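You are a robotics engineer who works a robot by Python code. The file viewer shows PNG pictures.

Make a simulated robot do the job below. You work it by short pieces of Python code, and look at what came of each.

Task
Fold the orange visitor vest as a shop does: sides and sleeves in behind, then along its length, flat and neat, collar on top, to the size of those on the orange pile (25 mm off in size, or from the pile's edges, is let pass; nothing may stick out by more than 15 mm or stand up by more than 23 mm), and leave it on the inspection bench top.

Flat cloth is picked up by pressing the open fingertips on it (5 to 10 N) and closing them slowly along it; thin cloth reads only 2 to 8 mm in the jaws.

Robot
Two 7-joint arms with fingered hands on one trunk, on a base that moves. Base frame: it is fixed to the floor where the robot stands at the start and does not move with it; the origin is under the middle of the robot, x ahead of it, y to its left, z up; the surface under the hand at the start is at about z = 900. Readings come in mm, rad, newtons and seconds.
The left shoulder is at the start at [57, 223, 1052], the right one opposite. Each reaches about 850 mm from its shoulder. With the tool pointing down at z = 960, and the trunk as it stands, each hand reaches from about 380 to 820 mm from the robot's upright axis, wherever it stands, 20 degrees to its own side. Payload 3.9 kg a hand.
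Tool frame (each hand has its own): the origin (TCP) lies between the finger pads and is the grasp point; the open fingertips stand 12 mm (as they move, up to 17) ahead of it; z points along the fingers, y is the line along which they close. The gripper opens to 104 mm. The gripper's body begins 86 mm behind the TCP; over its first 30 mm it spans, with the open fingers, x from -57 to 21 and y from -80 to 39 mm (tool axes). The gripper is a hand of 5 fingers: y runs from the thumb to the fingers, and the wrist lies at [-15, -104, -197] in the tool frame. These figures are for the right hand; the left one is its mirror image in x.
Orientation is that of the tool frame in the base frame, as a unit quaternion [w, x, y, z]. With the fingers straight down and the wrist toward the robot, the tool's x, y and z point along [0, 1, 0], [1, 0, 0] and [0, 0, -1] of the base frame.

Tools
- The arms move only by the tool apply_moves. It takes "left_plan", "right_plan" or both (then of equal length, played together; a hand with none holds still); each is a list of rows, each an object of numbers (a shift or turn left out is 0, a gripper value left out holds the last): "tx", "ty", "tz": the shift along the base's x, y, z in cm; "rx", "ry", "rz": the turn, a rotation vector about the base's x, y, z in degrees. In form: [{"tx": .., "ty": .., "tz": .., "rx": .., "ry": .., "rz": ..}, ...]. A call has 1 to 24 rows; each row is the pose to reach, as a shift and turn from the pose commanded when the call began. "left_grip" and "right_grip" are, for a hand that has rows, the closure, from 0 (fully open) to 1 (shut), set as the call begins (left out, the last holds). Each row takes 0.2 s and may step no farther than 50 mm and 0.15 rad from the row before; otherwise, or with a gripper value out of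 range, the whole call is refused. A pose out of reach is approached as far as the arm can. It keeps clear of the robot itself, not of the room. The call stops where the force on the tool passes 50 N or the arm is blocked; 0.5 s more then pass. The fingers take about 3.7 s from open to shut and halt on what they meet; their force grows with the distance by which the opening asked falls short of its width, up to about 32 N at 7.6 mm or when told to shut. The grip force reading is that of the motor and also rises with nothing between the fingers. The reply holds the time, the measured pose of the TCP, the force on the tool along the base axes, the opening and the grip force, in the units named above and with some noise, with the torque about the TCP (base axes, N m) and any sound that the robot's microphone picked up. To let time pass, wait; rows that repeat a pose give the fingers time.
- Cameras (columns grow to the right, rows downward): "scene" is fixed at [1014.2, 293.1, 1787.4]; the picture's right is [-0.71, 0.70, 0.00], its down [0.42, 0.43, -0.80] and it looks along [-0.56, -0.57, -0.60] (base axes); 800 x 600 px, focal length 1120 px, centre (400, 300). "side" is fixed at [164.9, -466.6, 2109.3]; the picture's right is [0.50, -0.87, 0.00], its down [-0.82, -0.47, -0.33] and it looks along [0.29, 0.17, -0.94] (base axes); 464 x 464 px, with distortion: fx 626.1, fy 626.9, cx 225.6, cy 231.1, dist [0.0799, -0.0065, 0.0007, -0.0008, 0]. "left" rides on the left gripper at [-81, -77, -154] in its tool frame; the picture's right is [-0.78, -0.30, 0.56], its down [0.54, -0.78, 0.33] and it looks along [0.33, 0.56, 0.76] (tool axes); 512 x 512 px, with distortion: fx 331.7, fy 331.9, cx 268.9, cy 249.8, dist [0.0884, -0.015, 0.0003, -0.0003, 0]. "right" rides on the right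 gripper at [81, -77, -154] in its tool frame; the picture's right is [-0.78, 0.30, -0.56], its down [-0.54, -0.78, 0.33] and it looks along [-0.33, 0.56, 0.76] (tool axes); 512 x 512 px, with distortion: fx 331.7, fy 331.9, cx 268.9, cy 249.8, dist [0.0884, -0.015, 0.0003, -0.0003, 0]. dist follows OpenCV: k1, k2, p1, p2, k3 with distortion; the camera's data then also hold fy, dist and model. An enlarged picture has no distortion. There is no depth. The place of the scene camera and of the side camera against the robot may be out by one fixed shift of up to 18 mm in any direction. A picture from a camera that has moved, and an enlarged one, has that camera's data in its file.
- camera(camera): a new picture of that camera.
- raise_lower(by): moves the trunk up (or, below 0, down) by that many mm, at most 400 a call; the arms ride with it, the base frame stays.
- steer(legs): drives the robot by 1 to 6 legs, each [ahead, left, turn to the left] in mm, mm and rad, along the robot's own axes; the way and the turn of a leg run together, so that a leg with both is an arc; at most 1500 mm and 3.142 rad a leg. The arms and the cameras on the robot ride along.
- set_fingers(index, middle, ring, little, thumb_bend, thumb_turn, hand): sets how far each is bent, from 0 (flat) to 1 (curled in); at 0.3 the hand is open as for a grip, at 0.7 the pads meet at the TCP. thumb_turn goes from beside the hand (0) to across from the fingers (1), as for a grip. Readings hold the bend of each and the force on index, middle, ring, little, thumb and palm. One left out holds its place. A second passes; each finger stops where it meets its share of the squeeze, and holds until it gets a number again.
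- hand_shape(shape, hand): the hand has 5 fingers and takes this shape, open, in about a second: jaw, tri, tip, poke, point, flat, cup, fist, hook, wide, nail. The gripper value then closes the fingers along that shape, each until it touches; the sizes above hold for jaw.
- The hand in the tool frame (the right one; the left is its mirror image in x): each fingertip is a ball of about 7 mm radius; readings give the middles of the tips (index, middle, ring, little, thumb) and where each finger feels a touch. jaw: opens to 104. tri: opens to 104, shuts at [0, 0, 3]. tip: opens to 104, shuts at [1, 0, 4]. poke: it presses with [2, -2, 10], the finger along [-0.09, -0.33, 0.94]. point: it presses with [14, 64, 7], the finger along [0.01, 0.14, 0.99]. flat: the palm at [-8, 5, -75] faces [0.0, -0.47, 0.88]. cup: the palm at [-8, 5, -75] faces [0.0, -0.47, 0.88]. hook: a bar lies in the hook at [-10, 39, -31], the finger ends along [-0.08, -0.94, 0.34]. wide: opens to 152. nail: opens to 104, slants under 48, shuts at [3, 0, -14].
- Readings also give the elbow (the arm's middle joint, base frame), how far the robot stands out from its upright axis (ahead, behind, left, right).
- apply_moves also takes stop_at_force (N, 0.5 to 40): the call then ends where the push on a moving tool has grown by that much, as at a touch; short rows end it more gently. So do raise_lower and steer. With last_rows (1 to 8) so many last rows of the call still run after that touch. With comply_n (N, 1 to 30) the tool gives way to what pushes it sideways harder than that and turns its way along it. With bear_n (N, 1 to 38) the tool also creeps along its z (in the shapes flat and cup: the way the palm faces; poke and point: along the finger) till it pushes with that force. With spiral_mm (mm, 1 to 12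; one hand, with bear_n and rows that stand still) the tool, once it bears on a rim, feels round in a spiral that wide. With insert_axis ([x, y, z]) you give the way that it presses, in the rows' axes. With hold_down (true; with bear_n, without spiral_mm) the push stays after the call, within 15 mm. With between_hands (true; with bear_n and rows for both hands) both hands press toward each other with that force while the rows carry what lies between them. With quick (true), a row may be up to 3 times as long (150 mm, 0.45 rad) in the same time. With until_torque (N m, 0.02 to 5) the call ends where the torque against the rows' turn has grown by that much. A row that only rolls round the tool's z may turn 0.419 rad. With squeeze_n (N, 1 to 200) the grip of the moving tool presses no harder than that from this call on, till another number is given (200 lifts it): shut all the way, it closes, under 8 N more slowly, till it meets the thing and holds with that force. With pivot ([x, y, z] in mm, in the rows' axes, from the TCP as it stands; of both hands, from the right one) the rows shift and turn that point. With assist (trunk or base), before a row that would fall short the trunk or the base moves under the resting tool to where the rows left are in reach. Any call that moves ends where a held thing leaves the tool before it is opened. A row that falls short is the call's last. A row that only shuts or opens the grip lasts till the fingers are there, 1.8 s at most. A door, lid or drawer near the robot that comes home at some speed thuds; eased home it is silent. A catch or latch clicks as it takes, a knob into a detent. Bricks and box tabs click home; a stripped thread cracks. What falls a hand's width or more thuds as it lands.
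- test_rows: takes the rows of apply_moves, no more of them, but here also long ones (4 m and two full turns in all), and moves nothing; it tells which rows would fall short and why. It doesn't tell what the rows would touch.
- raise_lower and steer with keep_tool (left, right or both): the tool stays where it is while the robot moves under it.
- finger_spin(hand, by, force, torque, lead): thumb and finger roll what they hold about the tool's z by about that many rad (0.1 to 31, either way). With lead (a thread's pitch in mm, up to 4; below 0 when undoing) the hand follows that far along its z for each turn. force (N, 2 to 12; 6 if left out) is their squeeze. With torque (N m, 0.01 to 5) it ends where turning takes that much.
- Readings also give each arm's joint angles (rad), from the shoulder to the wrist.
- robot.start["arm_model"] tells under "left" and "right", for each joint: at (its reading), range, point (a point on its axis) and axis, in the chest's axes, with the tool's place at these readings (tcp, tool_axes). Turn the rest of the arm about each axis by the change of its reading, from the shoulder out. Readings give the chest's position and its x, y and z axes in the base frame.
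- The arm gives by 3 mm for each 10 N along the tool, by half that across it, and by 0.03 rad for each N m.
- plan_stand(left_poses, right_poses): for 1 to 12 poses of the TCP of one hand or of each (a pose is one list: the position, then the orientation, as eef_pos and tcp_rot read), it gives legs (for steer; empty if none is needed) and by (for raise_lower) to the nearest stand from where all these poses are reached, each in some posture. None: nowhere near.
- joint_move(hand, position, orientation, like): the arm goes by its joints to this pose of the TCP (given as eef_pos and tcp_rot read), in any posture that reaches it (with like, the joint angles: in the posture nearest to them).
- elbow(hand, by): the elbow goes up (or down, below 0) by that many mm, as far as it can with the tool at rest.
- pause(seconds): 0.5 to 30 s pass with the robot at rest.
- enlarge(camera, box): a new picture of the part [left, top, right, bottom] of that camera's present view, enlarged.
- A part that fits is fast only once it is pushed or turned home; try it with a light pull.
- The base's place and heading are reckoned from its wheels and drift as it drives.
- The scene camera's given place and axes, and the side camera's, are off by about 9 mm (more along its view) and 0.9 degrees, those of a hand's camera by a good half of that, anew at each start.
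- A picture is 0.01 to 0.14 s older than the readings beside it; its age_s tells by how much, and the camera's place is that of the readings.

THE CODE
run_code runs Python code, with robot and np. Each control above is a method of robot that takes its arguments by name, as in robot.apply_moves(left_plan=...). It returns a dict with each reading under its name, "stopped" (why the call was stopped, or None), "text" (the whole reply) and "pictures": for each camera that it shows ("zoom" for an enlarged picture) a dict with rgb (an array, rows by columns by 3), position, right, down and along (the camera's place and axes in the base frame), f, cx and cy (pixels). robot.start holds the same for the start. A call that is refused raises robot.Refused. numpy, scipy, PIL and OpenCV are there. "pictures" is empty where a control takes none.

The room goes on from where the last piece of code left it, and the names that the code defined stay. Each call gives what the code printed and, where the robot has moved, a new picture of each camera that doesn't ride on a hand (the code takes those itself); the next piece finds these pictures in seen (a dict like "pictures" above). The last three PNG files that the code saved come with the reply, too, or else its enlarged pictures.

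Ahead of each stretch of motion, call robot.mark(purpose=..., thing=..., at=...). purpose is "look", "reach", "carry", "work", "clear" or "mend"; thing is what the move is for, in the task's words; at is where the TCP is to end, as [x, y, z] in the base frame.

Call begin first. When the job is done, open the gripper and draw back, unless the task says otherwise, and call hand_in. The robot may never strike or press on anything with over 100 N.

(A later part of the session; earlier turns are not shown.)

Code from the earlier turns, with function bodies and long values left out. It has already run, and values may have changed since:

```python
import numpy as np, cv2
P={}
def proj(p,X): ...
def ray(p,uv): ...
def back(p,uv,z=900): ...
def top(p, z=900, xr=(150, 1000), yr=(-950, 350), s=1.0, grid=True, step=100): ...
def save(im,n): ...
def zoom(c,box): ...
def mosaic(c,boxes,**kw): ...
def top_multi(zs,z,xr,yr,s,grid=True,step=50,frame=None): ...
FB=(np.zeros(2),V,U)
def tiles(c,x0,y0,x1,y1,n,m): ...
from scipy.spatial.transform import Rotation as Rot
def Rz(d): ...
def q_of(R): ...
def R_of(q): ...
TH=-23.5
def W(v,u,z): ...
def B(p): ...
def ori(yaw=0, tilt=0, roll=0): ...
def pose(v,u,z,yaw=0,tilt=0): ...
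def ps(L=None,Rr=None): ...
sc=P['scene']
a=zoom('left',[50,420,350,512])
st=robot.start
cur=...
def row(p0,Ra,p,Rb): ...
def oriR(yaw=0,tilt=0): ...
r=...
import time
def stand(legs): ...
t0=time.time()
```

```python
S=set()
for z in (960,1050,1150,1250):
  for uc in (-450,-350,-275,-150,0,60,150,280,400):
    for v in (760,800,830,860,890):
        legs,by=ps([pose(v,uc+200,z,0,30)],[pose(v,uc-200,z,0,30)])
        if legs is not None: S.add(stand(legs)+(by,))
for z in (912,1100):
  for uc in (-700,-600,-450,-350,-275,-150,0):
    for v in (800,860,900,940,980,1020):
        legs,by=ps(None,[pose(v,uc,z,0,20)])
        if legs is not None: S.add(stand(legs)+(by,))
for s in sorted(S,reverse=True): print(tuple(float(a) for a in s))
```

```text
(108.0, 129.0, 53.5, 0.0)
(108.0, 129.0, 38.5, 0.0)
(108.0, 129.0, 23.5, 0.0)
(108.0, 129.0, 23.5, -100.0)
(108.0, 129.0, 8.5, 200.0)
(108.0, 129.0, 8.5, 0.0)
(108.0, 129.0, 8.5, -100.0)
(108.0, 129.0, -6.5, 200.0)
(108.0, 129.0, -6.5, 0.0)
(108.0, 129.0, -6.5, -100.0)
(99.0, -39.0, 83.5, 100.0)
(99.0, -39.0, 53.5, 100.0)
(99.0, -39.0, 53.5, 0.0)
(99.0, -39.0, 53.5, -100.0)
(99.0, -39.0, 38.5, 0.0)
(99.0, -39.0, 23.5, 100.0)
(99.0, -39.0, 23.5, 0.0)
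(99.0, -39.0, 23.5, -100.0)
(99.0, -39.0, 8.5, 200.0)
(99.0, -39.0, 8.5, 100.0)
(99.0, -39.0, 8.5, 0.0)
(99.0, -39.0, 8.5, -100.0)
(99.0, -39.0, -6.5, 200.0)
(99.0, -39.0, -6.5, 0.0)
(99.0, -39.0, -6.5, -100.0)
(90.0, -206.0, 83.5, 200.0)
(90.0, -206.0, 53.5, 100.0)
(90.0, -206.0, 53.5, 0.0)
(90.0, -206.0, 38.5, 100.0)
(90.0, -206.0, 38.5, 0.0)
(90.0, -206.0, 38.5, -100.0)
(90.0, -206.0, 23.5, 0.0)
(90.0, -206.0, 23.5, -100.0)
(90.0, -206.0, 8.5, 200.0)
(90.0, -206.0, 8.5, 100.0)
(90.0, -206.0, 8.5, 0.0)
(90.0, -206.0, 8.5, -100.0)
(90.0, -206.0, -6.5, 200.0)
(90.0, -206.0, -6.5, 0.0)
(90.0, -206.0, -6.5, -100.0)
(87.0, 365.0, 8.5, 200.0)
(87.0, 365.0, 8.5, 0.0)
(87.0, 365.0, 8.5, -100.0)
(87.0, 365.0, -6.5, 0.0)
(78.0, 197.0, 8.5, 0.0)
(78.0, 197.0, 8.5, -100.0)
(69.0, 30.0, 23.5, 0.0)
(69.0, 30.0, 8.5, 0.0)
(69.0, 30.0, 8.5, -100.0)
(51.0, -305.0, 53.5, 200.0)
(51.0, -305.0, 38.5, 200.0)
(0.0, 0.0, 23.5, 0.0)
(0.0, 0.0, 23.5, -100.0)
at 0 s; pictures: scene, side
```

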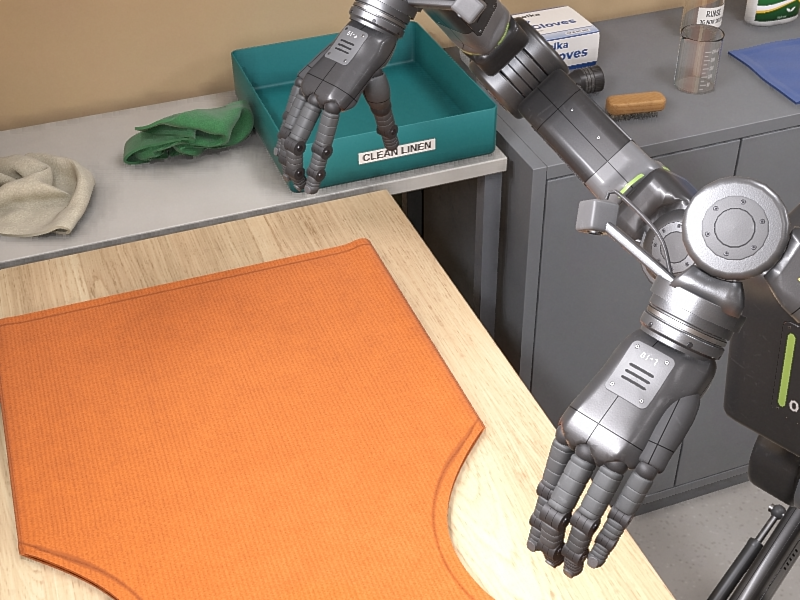

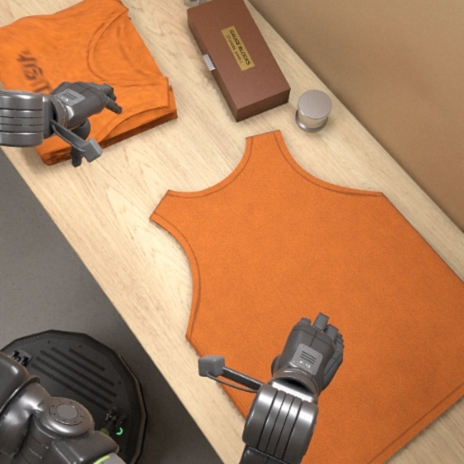

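```python
from scipy.optimize import least_squares
AM=robot.start['arm_model']
def fk(h,q,full=False):
    m=AM[h]; Rm=np.eye(3); t=np.zeros(3); pts=[]
    for i in range(7):
        p=np.array(m['point'][i]); a=np.array(m['axis'][i]); a=a/np.linalg.norm(a)
        pts.append(Rm@p+t)
        Ri=cv2.Rodrigues(a*(q[i]-m['at'][i]))[0]
        t=t+Rm@(p-Ri@p); Rm=Rm@Ri
    T=Rm@np.array(m['tcp'])+t; Rt=Rm@np.array(m['tool_axes']).T
    return (T,Rt,np.array(pts)) if full else (T,Rt)
C0=(np.array(st['chest position']),np.array(st['chest axes']).T)
for h in ('left','right'):
    T,Rt,pts=fk(h,st[h+'_joint angles'],True); print(h,C0[0]+C0[1]@T,(C0[0]+pts@C0[1].T).round(),(C0[1]@Rt).round(2))
def chest_at(v,u,head,C=C0):
    Rb=Rz(TH+head); return (W(v,u,0)+Rb@(C[0]-np.array([-3.1,-0.4,0])),Rb@C[1])
def ik(h,C,p,Rm,q0,w=0.01):
    pl=C[1].T@(np.asarray(p)-C[0]); Rl=C[1].T@Rm
    rg=np.array(AM[h]['range']); lo,hi=rg[:,0]+0.03,rg[:,1]-0.03
    q0=np.clip(q0,lo+1e-4,hi-1e-4)
    def f(q):
        T,Rt=fk(h,q); return np.r_[(T-pl)/100,cv2.Rodrigues(Rt@Rl.T)[0].ravel()*2,w*(q-q0)]
    s=least_squares(f,q0,bounds=(lo,hi),max_nfev=60)
    T,Rt,pts=fk(h,s.x,True)
    return s.x,np.linalg.norm(T-pl),np.linalg.norm(cv2.Rodrigues(Rt@Rl.T)[0]),np.array([B(a) for a in C[0]+pts@C[1].T])
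rng=np.random.default_rng(0)
def allik(h,C,p,Rm,n=25):
    rg=np.array(AM[h]['range']); out=[]
    for i in range(n):
        q,e,er,pts=ik(h,C,p,Rm,rng.uniform(rg[:,0],rg[:,1]),0.002)
        out.append((e+er*200,q,pts[3]))
    out.sort(key=lambda a:(round(a[0]/2),-a[2][2])); return out
np.set_printoptions(precision=2,suppress=True,linewidth=170)
C=chest_at(100,-300,0)
for v in (880,410):
  for o in allik('right',C,W(v,-510,912),ori())[:14]: print(v,round(o[0],1),o[1],o[2].round())
```

```text
left [ 502.14772049  -24.32342036 1147.21114355] [[  57.  154. 1052.]
 [  57.  223. 1052.]
 [ 137.  241. 1107.]
 [ 325.  265. 1238.]
 [ 359.  182. 1279.]
 [ 398.   -9. 1345.]
 [ 431.   -9. 1301.]] [[-0.  1. -0.]
 [ 1.  0. -0.]
 [-0. -0. -1.]]
right [ 327.37832961 -488.11430237 1172.87615789] [[  57. -153. 1052.]
 [  57. -223. 1052.]
 [  39. -316. 1080.]
 [   9. -530. 1157.]
 [  76. -534. 1230.]
 [ 223. -502. 1370.]
 [ 256. -503. 1326.]] [[ 0.  1. -0.]
 [ 1. -0. -0.]
 [-0. -0. -1.]]
880 0.0 [ 2.04 -0.15  2.54  0.54 -2.38 -0.8  -0.23] [ 476. -486. 1134.]
880 0.0 [ 2.04 -0.15  2.51  0.54  0.79  0.81  2.9 ] [ 476. -485. 1133.]
880 0.0 [ 2.01  0.19 -2.34  0.54 -0.98  0.84 -2.87] [ 477. -571. 1126.]
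880 0.0 [ 1.99  0.21 -2.25  0.54 -1.08  0.86 -2.86] [ 477. -574. 1121.]
880 0.0 [ 1.99 -0.2   2.23  0.54  1.1   0.87  2.84] [ 477. -473. 1120.]
880 0.0 [ 1.93 -0.23  1.99  0.54 -1.8  -0.93 -0.33] [ 479. -465. 1107.]
880 0.0 [ 1.86 -0.25  1.7   0.54  1.62  1.01  2.81] [ 480. -460. 1090.]
880 0.0 [ 1.77  0.26 -1.35  0.54 -1.93  1.1  -2.84] [ 482. -586. 1069.]
880 0.0 [ 1.74  0.25 -1.22  0.54 -2.05  1.13 -2.85] [ 482. -584. 1061.]
880 0.0 [ 1.73  0.24 -1.16  0.54  1.04 -1.14  0.28] [ 483. -583. 1057.]
880 0.0 [ 1.7   0.23 -1.03  0.54 -2.21  1.17 -2.88] [ 483. -579. 1050.]
880 0.0 [ 1.64  0.18 -0.75  0.54  0.68 -1.23  0.2 ] [ 485. -569. 1036.]
880 0.0 [ 1.61  0.14 -0.57  0.54  0.52 -1.26  0.16] [ 486. -559. 1028.]
880 0.0 [ 1.59  0.1  -0.36  0.54  0.33 -1.28  0.1 ] [ 486. -547. 1022.]
410 81.6 [ 2.94  0.93 -2.51  2.48  1.63 -1.06  1.31] [ 249. -779. 1237.]
410 81.6 [ 2.94  0.93 -2.51  2.48  1.63 -1.06  1.31] [ 249. -779. 1237.]
410 81.6 [ 2.87  0.99 -2.43  2.48  1.62 -1.13  1.31] [ 256. -788. 1220.]
410 81.7 [-0.28  2.15  0.72  2.48  1.61 -1.14  1.31] [ 256. -789. 1218.]
410 81.6 [-1.12  1.99  1.67  2.48 -1.63  1.59 -1.83] [ 304. -814. 1096.]
410 81.7 [-1.12  1.99  1.67  2.48  1.51 -1.59  1.31] [ 304. -814. 1096.]
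410 102.3 [ 2.94 -0.37  2.54  2.48  1.51  0.87  1.42] [ 287. -414. 1335.]
410 102.3 [ 2.94 -0.37  2.54  2.48 -1.63 -0.87 -1.72] [ 287. -414. 1335.]
410 102.3 [ 2.94 -0.37  2.54  2.48  1.51  0.87  1.42] [ 287. -414. 1335.]
410 102.3 [ 2.94 -0.37  2.54  2.48  1.51  0.87  1.42] [ 287. -414. 1335.]
410 117.7 [ 0.2   2.54 -0.28  2.48 -0.39  0.18  2.97] [ 170. -714. 1319.]
410 117.7 [ 0.2   2.54 -0.28  2.48 -0.39  0.18  2.97] [ 170. -714. 1319.]
410 117.7 [ 0.2   2.54 -0.28  2.48 -0.39  0.18  2.97] [ 170. -714. 1319.]
410 117.7 [ 0.2   2.54 -0.28  2.48 -0.39  0.18  2.97] [ 170. -714. 1319.]
at 0 s; pictures: none, as the robot has not moved
```

```python
S=set()
for z in (912,1100):
  for uc in (-750,-650,-550,-500,-450,-400,-350):
    for v in (250,300,350,410,500,600,700):
      for hw in (160,450):
        legs,by=ps([pose(v,uc+hw,z)],[pose(v,uc-hw,z)])
        if legs is not None: S.add(stand(legs))
for s in sorted(S,key=lambda a:a[1]): print(tuple(float(a) for a in s),end=' ')
print()
for vb in (0,-20,-40):
  C=chest_at(vb,-330,0)
  for h,u in (('right',-512),('left',-185)):
    q=np.array(st[h+'_joint angles'])
    for (v,z,t) in [(430,1050,0),(430,912,0),(470,965,-10),(520,940,-20),(540,925,-30),(540,925,-45)]:
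        q,e,er,pts=ik(h,C,W(v,u,z),ori(0,t),q); print(vb,h,(v,z,t),round(e,1),round(er,3),q,pts[3].round())
```

```text
(-18.0, -335.0, -6.5) (-18.0, -335.0, 8.5) (-18.0, -335.0, 23.5) (51.0, -305.0, -36.5) (51.0, -305.0, -6.5) (51.0, -305.0, 8.5) (51.0, -305.0, 23.5) (-117.0, -296.0, 8.5) (-117.0, -296.0, 23.5) (-48.0, -266.0, 23.5) (21.0, -236.0, 8.5) (21.0, -236.0, 23.5) (90.0, -206.0, 8.5) (90.0, -206.0, 23.5) (90.0, -206.0, -6.5) (-78.0, -197.0, 8.5) (-78.0, -197.0, 23.5) (-9.0, -167.0, 23.5) (60.0, -138.0, 23.5) (-108.0, -129.0, 23.5) (-39.0, -99.0, 8.5) (-39.0, -99.0, 23.5) (30.0, -69.0, 23.5) (0.0, 0.0, 8.5) 
0 right (430, 1050, 0) 0.0 0.0 [ 0.03  2.53  0.58  2.17  1.92 -0.89  1.11] [ 115. -732. 1322.]
0 right (430, 912, 0) 0.0 0.0 [-0.34  2.47  0.57  2.38  1.25 -0.84  1.66] [ 201. -748. 1275.]
0 right (470, 965, -10) 0.0 0.0 [-0.41  2.45  0.75  2.04  1.76 -0.99  1.13] [ 215. -750. 1264.]
0 right (520, 940, -20) 0.0 0.0 [-0.66  2.54  0.85  1.71  1.91 -1.1   0.89] [ 273. -727. 1232.]
0 right (540, 925, -30) 0.0 0.0 [-0.98  2.54  1.2   1.45  1.84 -1.42  0.78] [ 318. -724. 1161.]
0 right (540, 925, -45) 15.8 0.087 [-1.12  2.54  1.37  1.31  1.89 -1.62  0.7 ] [ 331. -723. 1127.]
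0 left (430, 1050, 0) 0.0 0.0 [ 2.23  0.81 -1.41  2.15  1.51 -1.67  1.33] [ 270.  117. 1168.]
0 left (430, 912, 0) 0.0 0.0 [ 1.96  0.87 -1.59  2.36  1.14 -1.53  1.5 ] [ 282.  130. 1103.]
0 left (470, 965, -10) 0.0 0.0 [ 2.02  0.78 -1.5   2.02  1.43 -1.58  1.24] [ 297.  109. 1124.]
0 left (520, 940, -20) 0.0 0.0 [ 1.95  0.66 -1.52  1.7   1.51 -1.58  1.03] [ 325.   79. 1111.]
0 left (540, 925, -30) 0.0 0.0 [ 1.9   0.56 -1.53  1.44  1.6  -1.64  0.88] [ 345.   50. 1101.]
0 left (540, 925, -45) 0.0 0.0 [ 1.87  0.42 -1.53  1.12  1.73 -1.82  0.72] [ 365.    9. 1094.]
-20 right (430, 1050, 0) 0.0 0.0 [-0.04  2.54  0.6   2.11  1.91 -0.89  1.09] [ 112. -730. 1319.]
-20 right (430, 912, 0) 0.0 0.0 [-0.37  2.48  0.57  2.31  1.27 -0.82  1.61] [ 191. -744. 1272.]
-20 right (470, 965, -10) 0.0 0.0 [-0.46  2.47  0.77  1.97  1.77 -0.99  1.09] [ 207. -744. 1260.]
-20 right (520, 940, -20) 0.0 0.0 [-0.74  2.54  0.94  1.62  1.87 -1.16  0.86] [ 267. -726. 1214.]
-20 right (540, 925, -30) 2.5 0.014 [-1.12  2.54  1.41  1.37  1.71 -1.52  0.76] [ 311. -723. 1128.]
-20 right (540, 925, -45) 23.1 0.128 [-1.12  2.54  1.37  1.27  1.88 -1.59  0.67] [ 311. -723. 1127.]
-20 left (430, 1050, 0) 0.0 0.0 [ 2.21  0.8  -1.42  2.09  1.48 -1.65  1.28] [ 256.  113. 1166.]
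-20 left (430, 912, 0) 0.0 0.0 [ 1.95  0.85 -1.59  2.29  1.13 -1.5   1.46] [ 266.  127. 1102.]
-20 left (470, 965, -10) 0.0 0.0 [ 2.02  0.75 -1.5   1.95  1.42 -1.56  1.19] [ 282.  103. 1123.]
-20 left (520, 940, -20) 0.0 0.0 [ 1.94  0.63 -1.53  1.61  1.5  -1.56  0.98] [ 311.   70. 1110.]
-20 left (540, 925, -30) 0.0 0.0 [ 1.9   0.51 -1.53  1.33  1.59 -1.64  0.82] [ 332.   37. 1101.]
-20 left (540, 925, -45) 0.0 0.0 [ 1.87  0.36 -1.53  0.98  1.71 -1.83  0.64] [ 351.  -11. 1094.]
-40 right (430, 1050, 0) 0.0 0.0 [-0.11  2.54  0.63  2.05  1.88 -0.9   1.07] [ 110. -730. 1314.]
-40 right (430, 912, 0) 0.0 0.0 [-0.42  2.49  0.59  2.24  1.29 -0.81  1.57] [ 181. -742. 1267.]
-40 right (470, 965, -10) 0.0 0.0 [-0.51  2.49  0.79  1.89  1.77 -1.    1.05] [ 199. -739. 1255.]
-40 right (520, 940, -20) 0.0 0.0 [-0.84  2.54  1.06  1.53  1.81 -1.23  0.83] [ 262. -725. 1193.]
-40 right (540, 925, -30) 9.5 0.053 [-1.12  2.54  1.4   1.34  1.71 -1.48  0.72] [ 291. -723. 1128.]
-40 right (540, 925, -45) 30.6 0.17 [-1.12  2.54  1.36  1.24  1.88 -1.55  0.65] [ 291. -723. 1127.]
-40 left (430, 1050, 0) 0.0 0.0 [ 2.2   0.78 -1.44  2.03  1.45 -1.63  1.24] [ 241.  109. 1164.]
-40 left (430, 912, 0) 0.0 0.0 [ 1.95  0.84 -1.6   2.22  1.12 -1.47  1.41] [ 250.  123. 1100.]
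-40 left (470, 965, -10) 0.0 0.0 [ 2.01  0.73 -1.51  1.87  1.41 -1.54  1.14] [ 268.   97. 1122.]
-40 left (520, 940, -20) 0.0 0.0 [ 1.94  0.59 -1.53  1.51  1.49 -1.55  0.92] [ 298.   59. 1109.]
-40 left (540, 925, -30) 0.0 0.0 [ 1.89  0.46 -1.53  1.22  1.58 -1.63  0.75] [ 318.   22. 1100.]
-40 left (540, 925, -45) 0.0 0.0 [ 1.87  0.28 -1.53  0.81  1.68 -1.83  0.55] [ 338.  -35. 1095.]
at 0 s; pictures: scene, side
```

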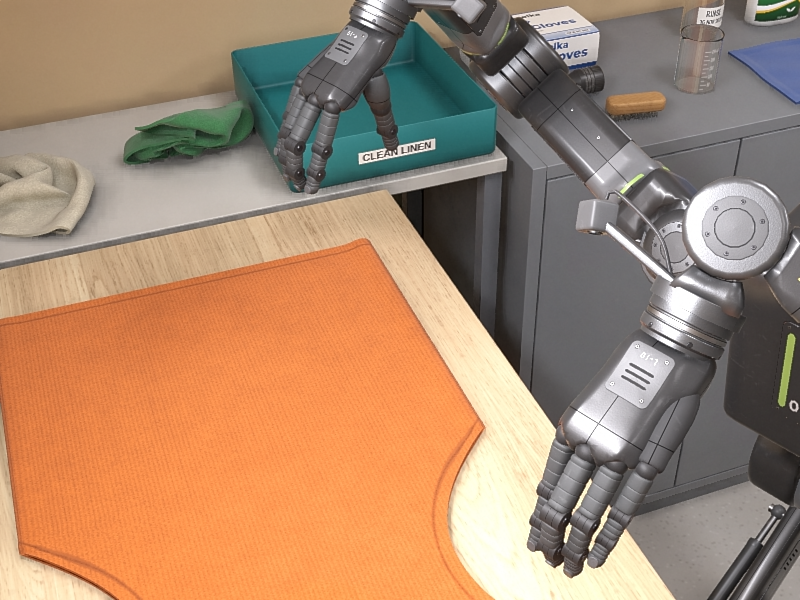

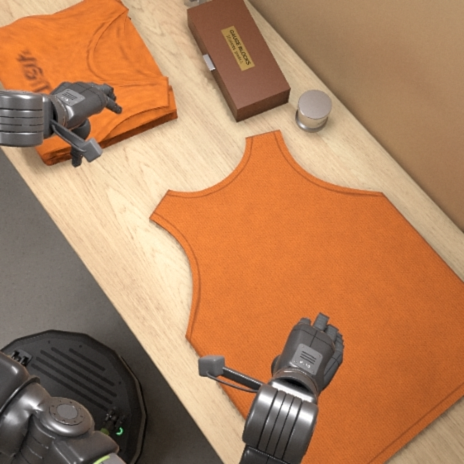

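```python
def leg_to(r,v,u,head=0):
    x,y,h=r['robot x, y, heading']
    d=W(v,u,0)[:2]-np.array([x,y]); d=np.array([[np.cos(h),np.sin(h)],[-np.sin(h),np.cos(h)]])@d
    t=np.radians(TH+head)-h
    if abs(t)>1e-4:
        M=np.array([[np.sin(t),-(1-np.cos(t))],[1-np.cos(t),np.sin(t)]])/t; d=np.linalg.solve(M,d)
    return [float(d[0]),float(d[1]),float(t)]
def show(r,hs=('left','right')):
    global last
    last=r
    print('stopped:',r['stopped'],'t',r.get('clock'),'base',B([*r['robot x, y, heading'][:2],0])[:2].round(1),round(np.degrees(r['robot x, y, heading'][2])-TH,2))
    for h in hs:
        Rm=Rz(-TH)@R_of(r[h+'_tcp_rot'])
        print(h,'vuz',B(r[h+'_eef_pos']).round(1),'z-ax',Rm[:,2].round(3),'y-ax',Rm[:,1].round(3),'F',r[h+'_wrist_force'],'w',r[h+'_grip_width'],'gf',r[h+'_gripper_force'],'ff',r[h+'_finger forces'])
        print('   tips',r[h+'_fingertips'],'q',r[h+'_joint angles'],'elb',B(r[h+'_elbow']).round())
lg=leg_to(st,-15,-328); print(lg)
robot.mark(purpose='reach',thing='orange visitor vest, near side edge',at=[float(a) for a in W(430,-185,912)])
r=robot.steer(legs=[lg]); show(r); print(r['text'])
```

```text
[-79.2420779251585, -319.25402727351127, -0.41115237421866746]
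stopped: None t 2.9 base [ -13.9 -327.5] -0.45
left vuz [ 489.3 -359.9 1146.1] z-ax [-0.  0. -1.] y-ax [ 1. -0. -0.] F [-0.3, -0.2, -0.3] w 103.6 gf 0.0 ff [0.0, 0.0, 0.0, 0.1, 0.0, 0.0]
   tips [[-6.1, 58.6, 3.6], [11.0, 59.0, 4.9], [27.8, 59.3, -0.6], [42.6, 56.7, -19.0], [0.3, -58.6, 2.5]] q [2.332, 0.187, -1.41, 1.412, 1.499, -1.714, 1.216] elb [ 313.  -67. 1238.]
right vuz [ 312.4 -823.  1170.4] z-ax [-0.  0. -1.] y-ax [ 1.   -0.01 -0.  ] F [0.1, 0.1, -0.2] w 103.6 gf 0.0 ff [0.1, 0.0, 0.0, 0.1, 0.0, 0.1]
   tips [[5.6, 57.6, 2.6], [-11.5, 58.7, 3.4], [-27.5, 58.9, -0.1], [-43.0, 57.6, -19.0], [-0.5, -59.1, 2.2]] q [0.764, 1.911, 0.204, 1.662, 1.925, -1.686, 0.154] elb [  -7. -860. 1157.]
clock: 2.9
left_eef_pos: [305.2, -525.2, 1146.1]
left_tcp_rot: [-0.002, 0.837, 0.547, 0.001]
left_wrist_force: [-0.3, -0.2, -0.3]
left_moment: [0.02, -0.05, 0.02]
left_grip_width: 103.6
left_gripper_force: 0.0
left_shape: jaw
left_bend: [0.3, 0.3, 0.3, 0.3, 0.3, 0.97]
left_finger forces: [0.0, 0.0, 0.0, 0.1, 0.0, 0.0]
left_fingertips: [[-6.1, 58.6, 3.6], [11.0, 59.0, 4.9], [27.8, 59.3, -0.6], [42.6, 56.7, -19.0], [0.3, -58.6, 2.5]]
left_joint angles: [2.332, 0.187, -1.41, 1.412, 1.499, -1.714, 1.216]
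left_elbow: [260.0, -186.0, 1238.0]
right_eef_pos: [-41.7, -879.3, 1170.4]
right_tcp_rot: [-0.001, 0.838, 0.546, 0.0]
right_wrist_force: [0.1, 0.1, -0.2]
right_moment: [-0.02, 0.0, -0.02]
right_grip_width: 103.6
right_gripper_force: 0.0
right_shape: jaw
right_bend: [0.3, 0.3, 0.3, 0.3, 0.3, 0.97]
right_finger forces: [0.1, 0.0, 0.0, 0.1, 0.0, 0.1]
right_fingertips: [[5.6, 57.6, 2.6], [-11.5, 58.7, 3.4], [-27.5, 58.9, -0.1], [-43.0, 57.6, -19.0], [-0.5, -59.1, 2.2]]
right_joint angles: [0.764, 1.911, 0.204, 1.662, 1.925, -1.686, 0.154]
right_elbow: [-349.0, -786.0, 1157.0]
trunk travel left (down, up): [-176.0, 215.0]
robot x, y, heading: [-143.3, -294.8, -0.418]
stands out: [580.0, 420.0, 330.0, 600.0]
chest position: [-128.3, -307.3, 1058.3]
chest axes: [[0.9028, -0.3971, -0.165], [0.4031, 0.9152, 0.003], [0.1498, -0.0692, 0.9863]]
at 3 s; pictures: scene, side
```

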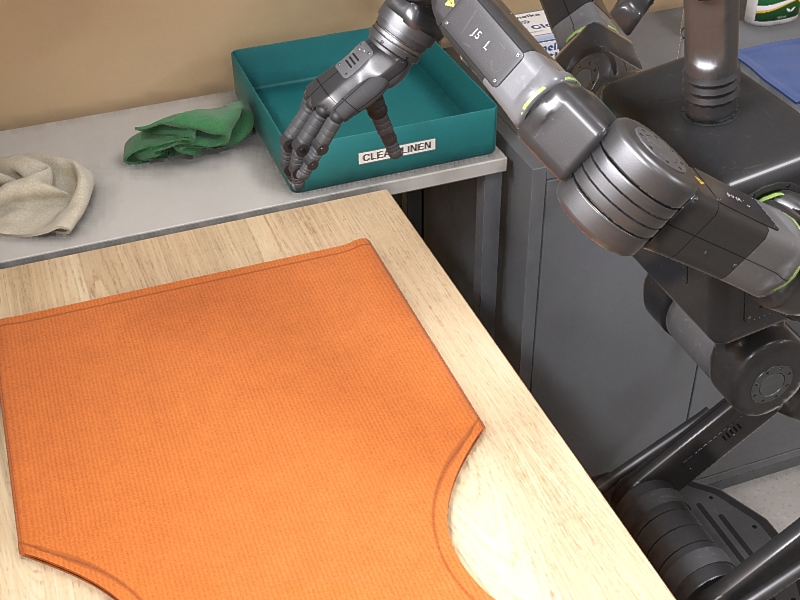

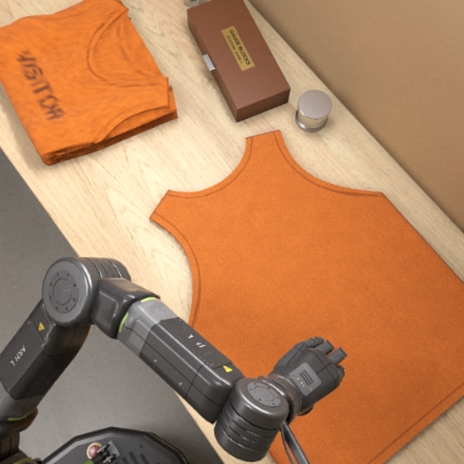

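```python
zsP=[zoom('side',b) for b in [[0,0,100,100],[90,0,190,100],[0,90,100,190],[90,90,190,190]]]
th=np.radians(-37.5+5)
fr=(np.array([480.,150]),np.array([np.cos(th),np.sin(th)]),np.array([-np.sin(th),np.cos(th)]))
save(top_multi(zsP,935,(-80,380),(-80,400),2.0,frame=fr),'p.png')
P1={c:robot.camera(camera=c)['pictures'][c] for c in ('left','right','scene','side')}
save(np.hstack([cv2.resize(P1[c]['rgb'],(768,768),interpolation=cv2.INTER_CUBIC) for c in ('left','right')]),'h.png')
a=zoom('scene',[540,360,800,600]); save(np.clip((a['rgb']/255.)**0.6*255,0,255).astype(np.uint8),'a.png')
```

```text
at 3 s; pictures: p.png, h.png, a.png
```

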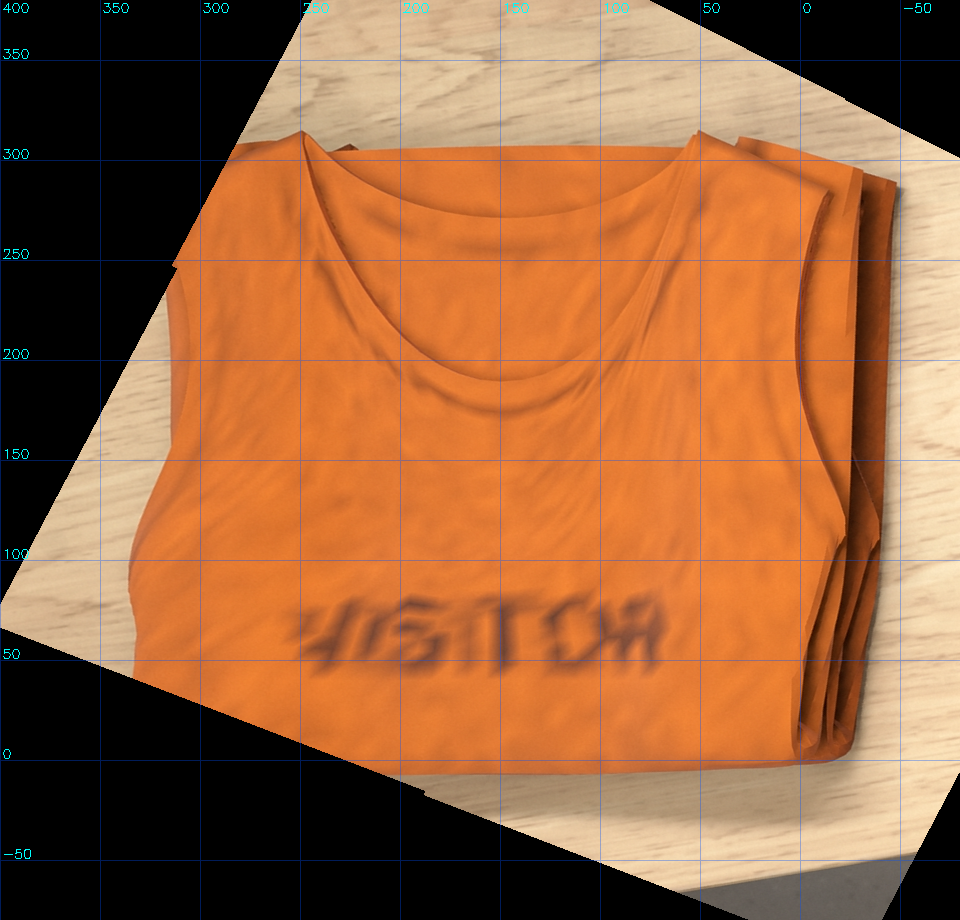

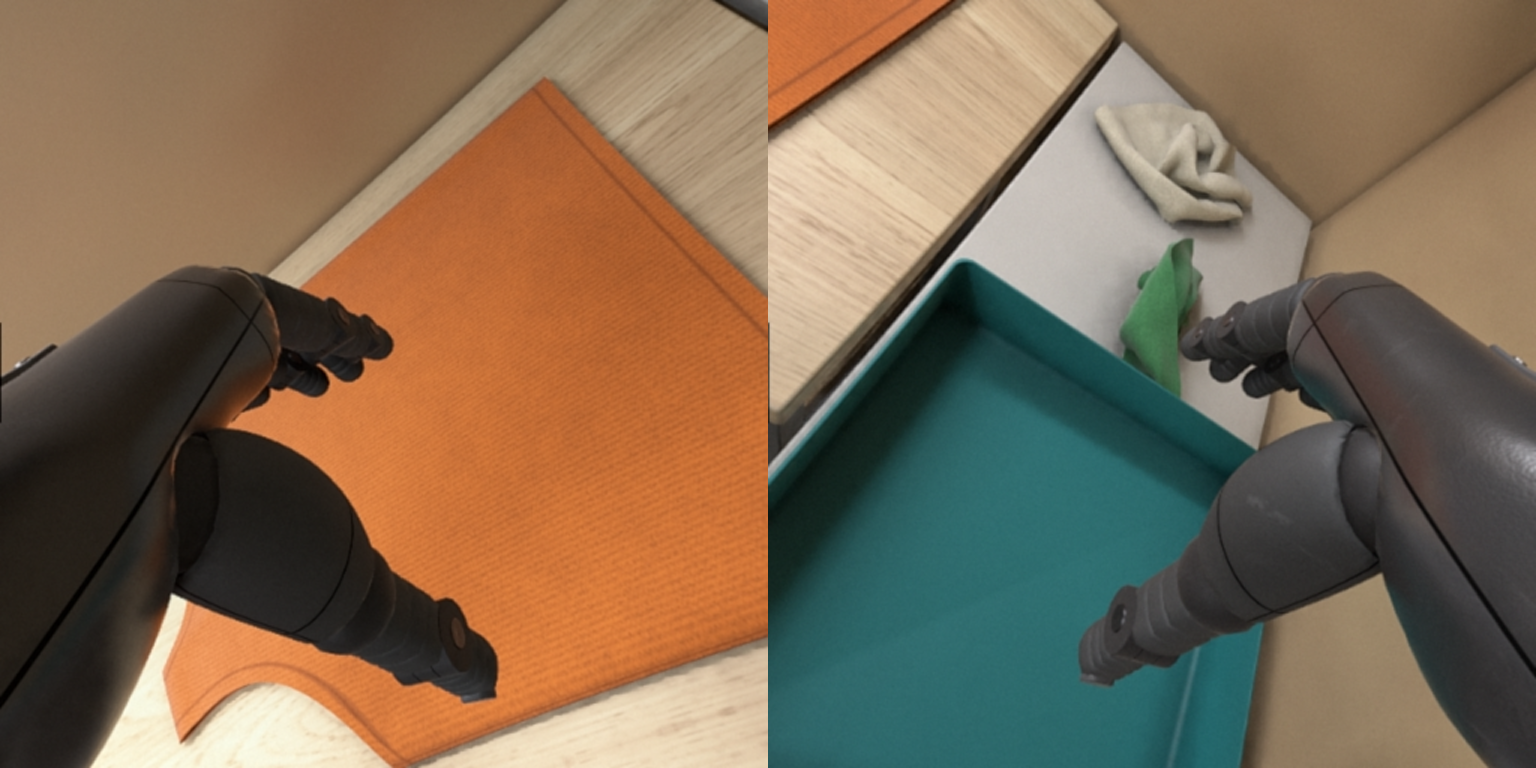

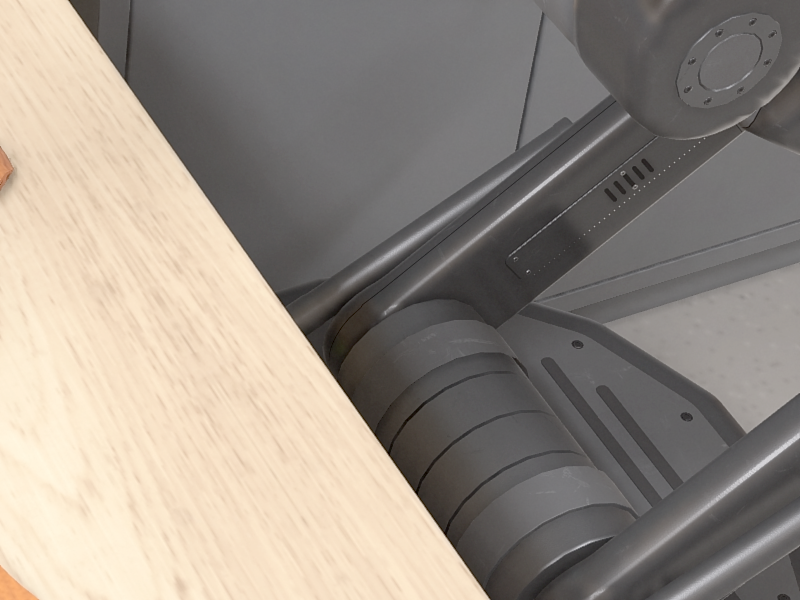

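```python
def tipsW(r,h):
    return np.array(r[h+'_eef_pos'])+np.array(r[h+'_fingertips'])@R_of(r[h+'_tcp_rot']).T
def overlay(p,r,hs,k=1.0):
    im=cv2.resize(p['rgb'],None,fx=k,fy=k,interpolation=cv2.INTER_CUBIC)
    im=np.clip((im/255.)**0.7*255,0,255).astype(np.uint8)
    for h in hs:
        for t in tipsW(r,h):
            uv=proj(p,t); d=(t-p['position'])@p['along']
            if abs(uv[0])<5000: cv2.circle(im,(int(uv[0]*k*8),int(uv[1]*k*8)),int(7*p['f']/d*k*8),(0,255,0),1,cv2.LINE_AA,3)
    return im
ims=[]
for h in ('left','right'):
    rowi=[]
    for i in (0,4):
        uv=proj(P1[h],tipsW(last,h)[i]); z=zoom(h,[int(uv[0]-50),int(uv[1]-50),int(uv[0]+50),int(uv[1]+50)])
        rowi.append(overlay(z,last,[h]))
    ims.append(np.hstack(rowi))
save(np.vstack(ims),'a.png')
zsL1=tiles('left',0,0,512,512,2,2)
save(top_multi(zsL1+[P1['left'],P1['right']],903,(280,1020),(-720,220),1.4,frame=FB),'c.png')
```

```text
at 3 s; pictures: a.png, c.png
```

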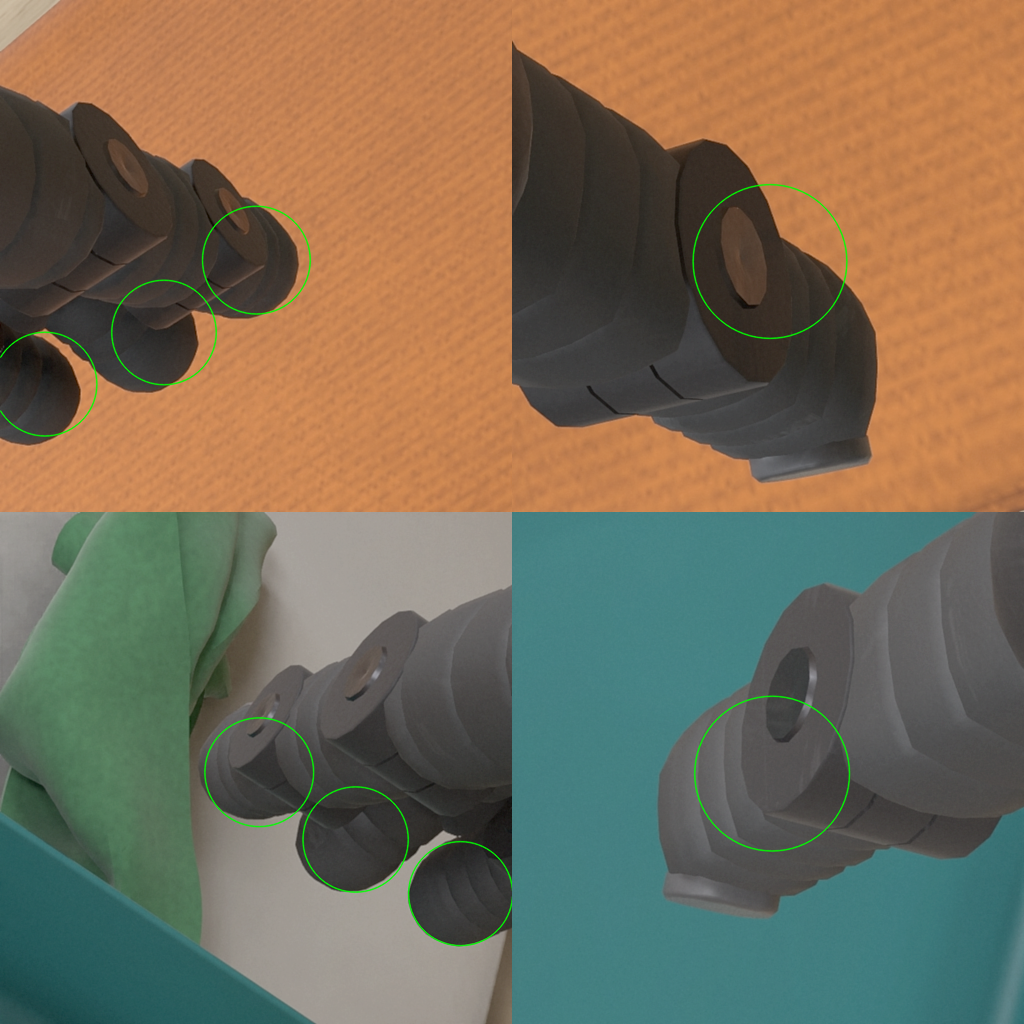

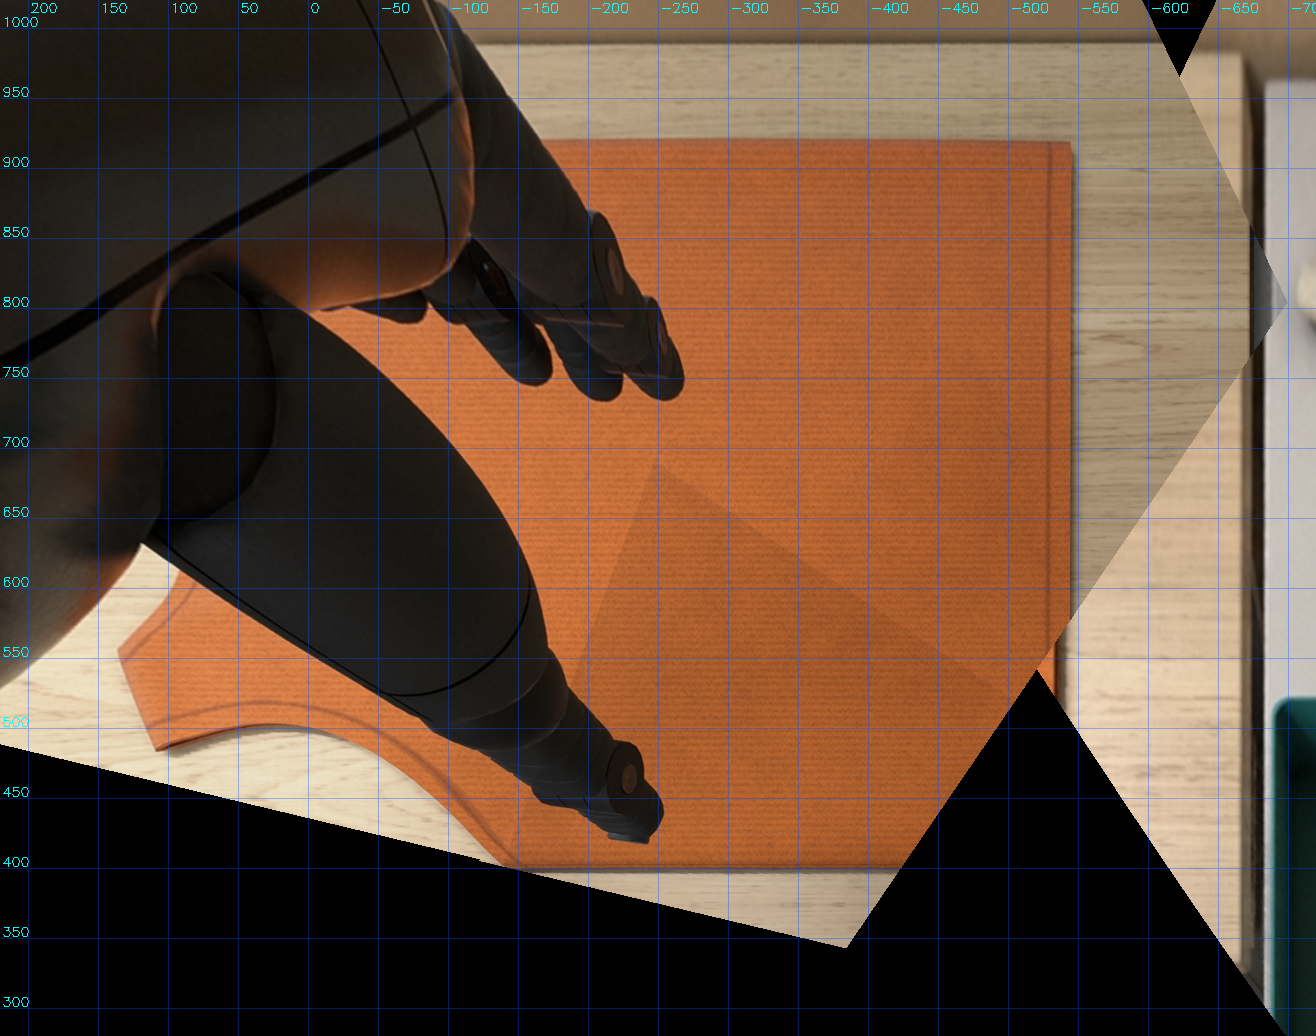

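```python
def chest(r): return (np.array(r['chest position']),np.array(r['chest axes']).T)
C=chest(last)
q0=np.array(last['right_joint angles'])
for seed in ([2.2,0.85,-1.45,2.15,1.45,-1.6,1.35],[2.4,0.9,-1.75,2.1,1.55,-1.45,1.25]):
    qt,e,er,pts=ik('right',C,W(425,-505,1060),ori(),np.array(seed)); print(qt,e,er,pts[3])
    for s in np.linspace(0,1,9):
        T,Rt,pts=fk('right',q0+(qt-q0)*s,True); print(round(s,2),B(C[0]+C[1]@T).round(),(Rz(-TH)@C[1]@Rt)[:,2],'elb',B(C[0]+C[1]@pts[3]).round())
```

```text
[ 2.25  0.88 -1.42  2.11  1.52 -1.65  1.21] 0.0003748708248415518 0.0 [ 234.57 -795.25 1164.1 ]
0.0 [ 312. -820. 1172.] [-0. -0. -1.] elb [  -7. -861. 1156.]
0.12 [ 326. -816. 1129.] [-0.01  0.14 -0.99] elb [   7. -874. 1115.]
0.25 [ 350. -792. 1094.] [-0.03  0.24 -0.97] elb [  33. -881. 1081.]
0.38 [ 378. -751. 1071.] [-0.06  0.31 -0.95] elb [  69. -881. 1060.]
0.5 [ 402. -700. 1060.] [-0.09  0.33 -0.94] elb [ 111. -875. 1052.]
0.62 [ 419. -643. 1057.] [-0.11  0.3  -0.95] elb [ 153. -863. 1061.]
0.75 [ 427. -587. 1058.] [-0.1   0.23 -0.97] elb [ 190. -845. 1084.]
0.88 [ 428. -540. 1060.] [-0.07  0.13 -0.99] elb [ 219. -822. 1119.]
1.0 [ 425. -505. 1060.] [ 0. -0. -1.] elb [ 235. -795. 1164.]
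[ 2.48  0.88 -1.7   2.11  1.6  -1.49  1.21] 0.00043153239425508646 0.0 [ 207.64 -795.45 1200.65]
0.0 [ 312. -820. 1172.] [-0. -0. -1.] elb [  -7. -861. 1156.]
0.12 [ 329. -815. 1129.] [-0.    0.15 -0.99] elb [   5. -874. 1113.]
0.25 [ 356. -788. 1095.] [-0.01  0.27 -0.96] elb [  32. -881. 1080.]
0.38 [ 386. -741. 1074.] [-0.04  0.34 -0.94] elb [  70. -881. 1061.]
0.5 [ 410. -684. 1066.] [-0.07  0.36 -0.93] elb [ 112. -875. 1058.]
0.62 [ 425. -623. 1064.] [-0.09  0.33 -0.94] elb [ 153. -862. 1074.]
0.75 [ 430. -568. 1065.] [-0.09  0.25 -0.96] elb [ 185. -844. 1106.]
0.88 [ 428. -527. 1063.] [-0.06  0.14 -0.99] elb [ 205. -822. 1150.]
1.0 [ 425. -505. 1060.] [ 0. -0. -1.] elb [ 208. -795. 1201.]
at 3 s; pictures: none, as the robot has not moved
```

```python
def meas(r,h): return (np.array(r[h+'_eef_pos'],float),R_of(r[h+'_tcp_rot']))
cmd={}
def sync(r,hs=('left','right')):
    for h in hs: cmd[h]=meas(r,h)
from scipy.spatial.transform import Slerp
def path(h,wps,n=None,step=40,rstep=0.13,ease=True):
    # wps: list of (pos,R); polyline from the commanded pose, resampled into n rows
    Ps=[cmd[h][0]]+[np.asarray(w[0],float) for w in wps]; Rs=[cmd[h][1]]+[w[1] for w in wps]
    L=[max(np.linalg.norm(Ps[i+1]-Ps[i])/step,Rot.from_matrix(Rs[i+1]@Rs[i].T).magnitude()/rstep,1e-6) for i in range(len(wps))]
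    s=np.r_[0,np.cumsum(L)]
    if n is None: n=max(1,int(np.ceil(s[-1]*(1.25 if ease else 1))))
    t=np.arange(1,n+1)/n
    if ease: t=0.6*t+0.4*(3*t**2-2*t**3)
    t=np.clip(t*s[-1],0,s[-1]); sl=Slerp(s,Rot.from_matrix(Rs)); Pa=np.array(Ps)
    return [(np.array([np.interp(x,s,Pa[:,k]) for k in range(3)]),sl(x).as_matrix()) for x in t]
def rows(h,pts): return [row(*cmd[h],p,Rm) for p,Rm in pts]
def run(L=None,Rr=None,test=False,**kw):
    a={}
    if L is not None: a['left_plan']=rows('left',L)
    if Rr is not None: a['right_plan']=rows('right',Rr)
    if test:
        r=robot.test_rows(**a); print(r['text'][:900]); return r
    r=robot.apply_moves(**a,**kw)
    for h,pp in (('left',L),('right',Rr)):
        if pp is not None:
            if r['stopped'] or 'bear_n' in kw: sync(r,[h])
            else: cmd[h]=pp[-1]
    return r
robot.mark(purpose='reach',thing='orange visitor vest, near side edge',at=[float(a) for a in W(428,-188,912)])
r=robot.raise_lower(by=60); show(r); sync(r); print(r['chest position'],r['chest axes'],r['trunk travel left (down, up)'])
Lp=path('left',[(W(428,-188,965),ori())]); print(len(Lp))
t=run(Lp,test=True)
```

```text
stopped: None t 4.2 base [ -13.9 -327.5] -0.45
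left vuz [ 490.5 -359.3 1204.9] z-ax [-0.  0. -1.] y-ax [ 1. -0. -0.] F [-0.2, 0.1, 0.0] w 103.6 gf 0.1 ff [0.0, 0.1, 0.0, 0.0, 0.0, 0.0]
   tips [[-6.1, 58.6, 3.6], [11.0, 59.0, 4.9], [27.8, 59.3, -0.6], [42.6, 56.7, -19.0], [0.3, -58.6, 2.5]] q [1.944, 0.061, -0.981, 1.346, 1.051, -1.997, 1.063] elb [ 335. -105. 1220.]
right vuz [ 313.3 -822.5 1229.2] z-ax [-0.01  0.   -1.  ] y-ax [ 1.   -0.01 -0.01] F [0.0, 0.1, 0.5] w 103.6 gf 0.0 ff [0.0, 0.0, 0.1, 0.0, 0.0, 0.0]
   tips [[5.6, 57.6, 2.6], [-11.5, 58.7, 3.4], [-27.5, 58.9, -0.1], [-43.0, 57.6, -19.0], [-0.5, -59.1, 2.2]] q [0.559, 1.899, 0.29, 1.639, 1.902, -1.653, 0.157] elb [ -14. -861. 1225.]
[-147.8, -298.4, 1119.8] [[0.9117, -0.401, -0.0896], [0.4029, 0.9153, 0.0025], [0.081, -0.0384, 0.996]] [-236.0, 155.0]
10
every row is in reach
left fingertips at the last pose, as now bent (base frame): [[367.0, -370.0, 964.0], [375.0, -355.0, 963.0], [382.0, -339.0, 967.0], [386.0, -324.0, 986.0], [262.0, -317.0, 965.0]]
at 4 s; pictures: scene, side
```

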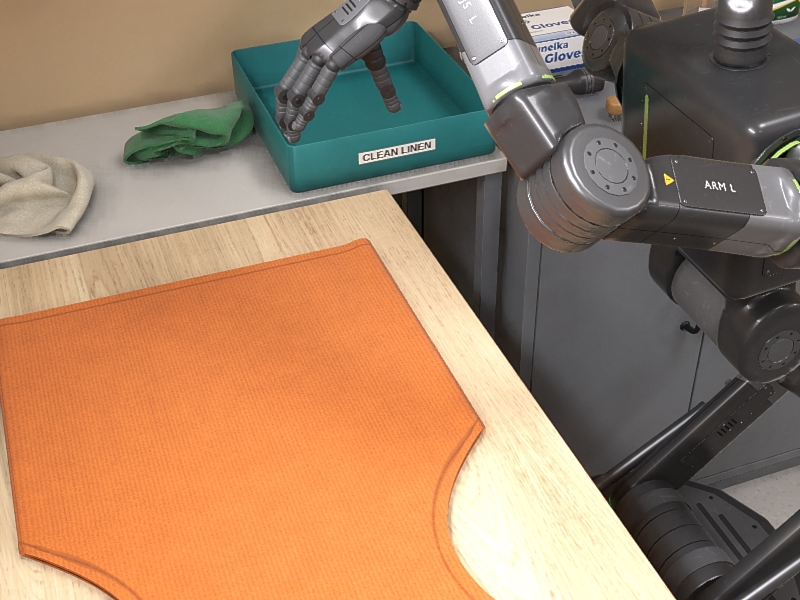

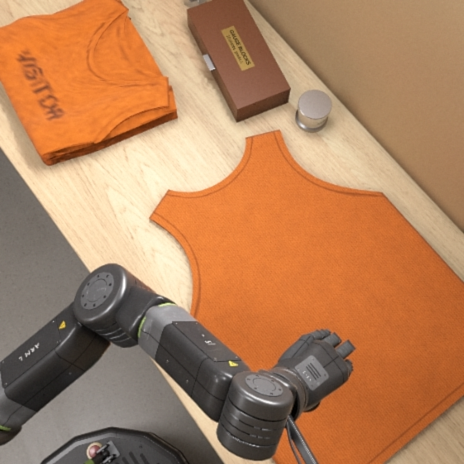

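```python
views=[]
def snap(cs=('left','right')):
    out={}
    for c in cs:
        r=robot.camera(camera=c); out[c]=r['pictures'][c]
    return out
P2=snap()
Lp=path('left',[(W(428,-188,950),ori())],n=12)
r=run(Lp,left_grip=0.64); show(r,['left'])
C=chest(r); q0=np.array(r['right_joint angles'])
qt,e,er,pts=ik('right',C,W(428,-505,1030),ori(),np.array([2.1,0.85,-1.5,2.15,1.45,-1.6,1.35])); print(qt,e)
for s in np.linspace(0,1,9):
    T,Rt,pts=fk('right',q0+(qt-q0)*s,True); print(round(s,2),B(C[0]+C[1]@T).round(),(Rz(-TH)@C[1]@Rt)[:,2],'elb',B(C[0]+C[1]@pts[3]).round())
P3=snap(['left']); save(overlay(P3['left'],r,['left'],2),'h.png')
```

```text
stopped: None t 7.7 base [ -13.9 -327.5] -0.45
left vuz [ 426.1 -187.   951.8] z-ax [-0.  0. -1.] y-ax [ 1. -0. -0.] F [0.2, -0.1, -0.1] w 37.4 gf 0.1 ff [0.1, 0.1, 0.0, 0.1, 0.0, 0.1]
   tips [[-4.9, 24.9, 3.5], [11.5, 26.4, 2.9], [27.6, 26.2, 0.9], [42.0, 28.2, -11.8], [0.3, -27.0, 3.1]] q [1.627, 0.841, -1.415, 2.253, 1.0, -1.573, 1.377] elb [ 257.  123. 1114.]
[ 2.    0.92 -1.57  2.19  1.28 -1.48  1.28] 0.0008636720136029096
0.0 [ 311. -820. 1233.] [-0. -0. -1.] elb [ -15. -860. 1225.]
0.12 [ 325. -822. 1179.] [-0.03  0.12 -0.99] elb [  -7. -872. 1184.]
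0.25 [ 349. -802. 1131.] [-0.05  0.21 -0.98] elb [  14. -879. 1149.]
0.38 [ 377. -763. 1094.] [-0.08  0.26 -0.96] elb [  46. -879. 1123.]
0.5 [ 403. -709. 1069.] [-0.1   0.28 -0.96] elb [  84. -874. 1110.]
0.62 [ 422. -649. 1054.] [-0.11  0.26 -0.96] elb [ 125. -863. 1110.]
0.75 [ 432. -591. 1045.] [-0.1   0.2  -0.98] elb [ 164. -847. 1125.]
0.88 [ 433. -541. 1038.] [-0.06  0.11 -0.99] elb [ 196. -826. 1152.]
1.0 [ 428. -505. 1030.] [ 0. -0. -1.] elb [ 220. -802. 1190.]
at 8 s; pictures: scene, side, h.png
```

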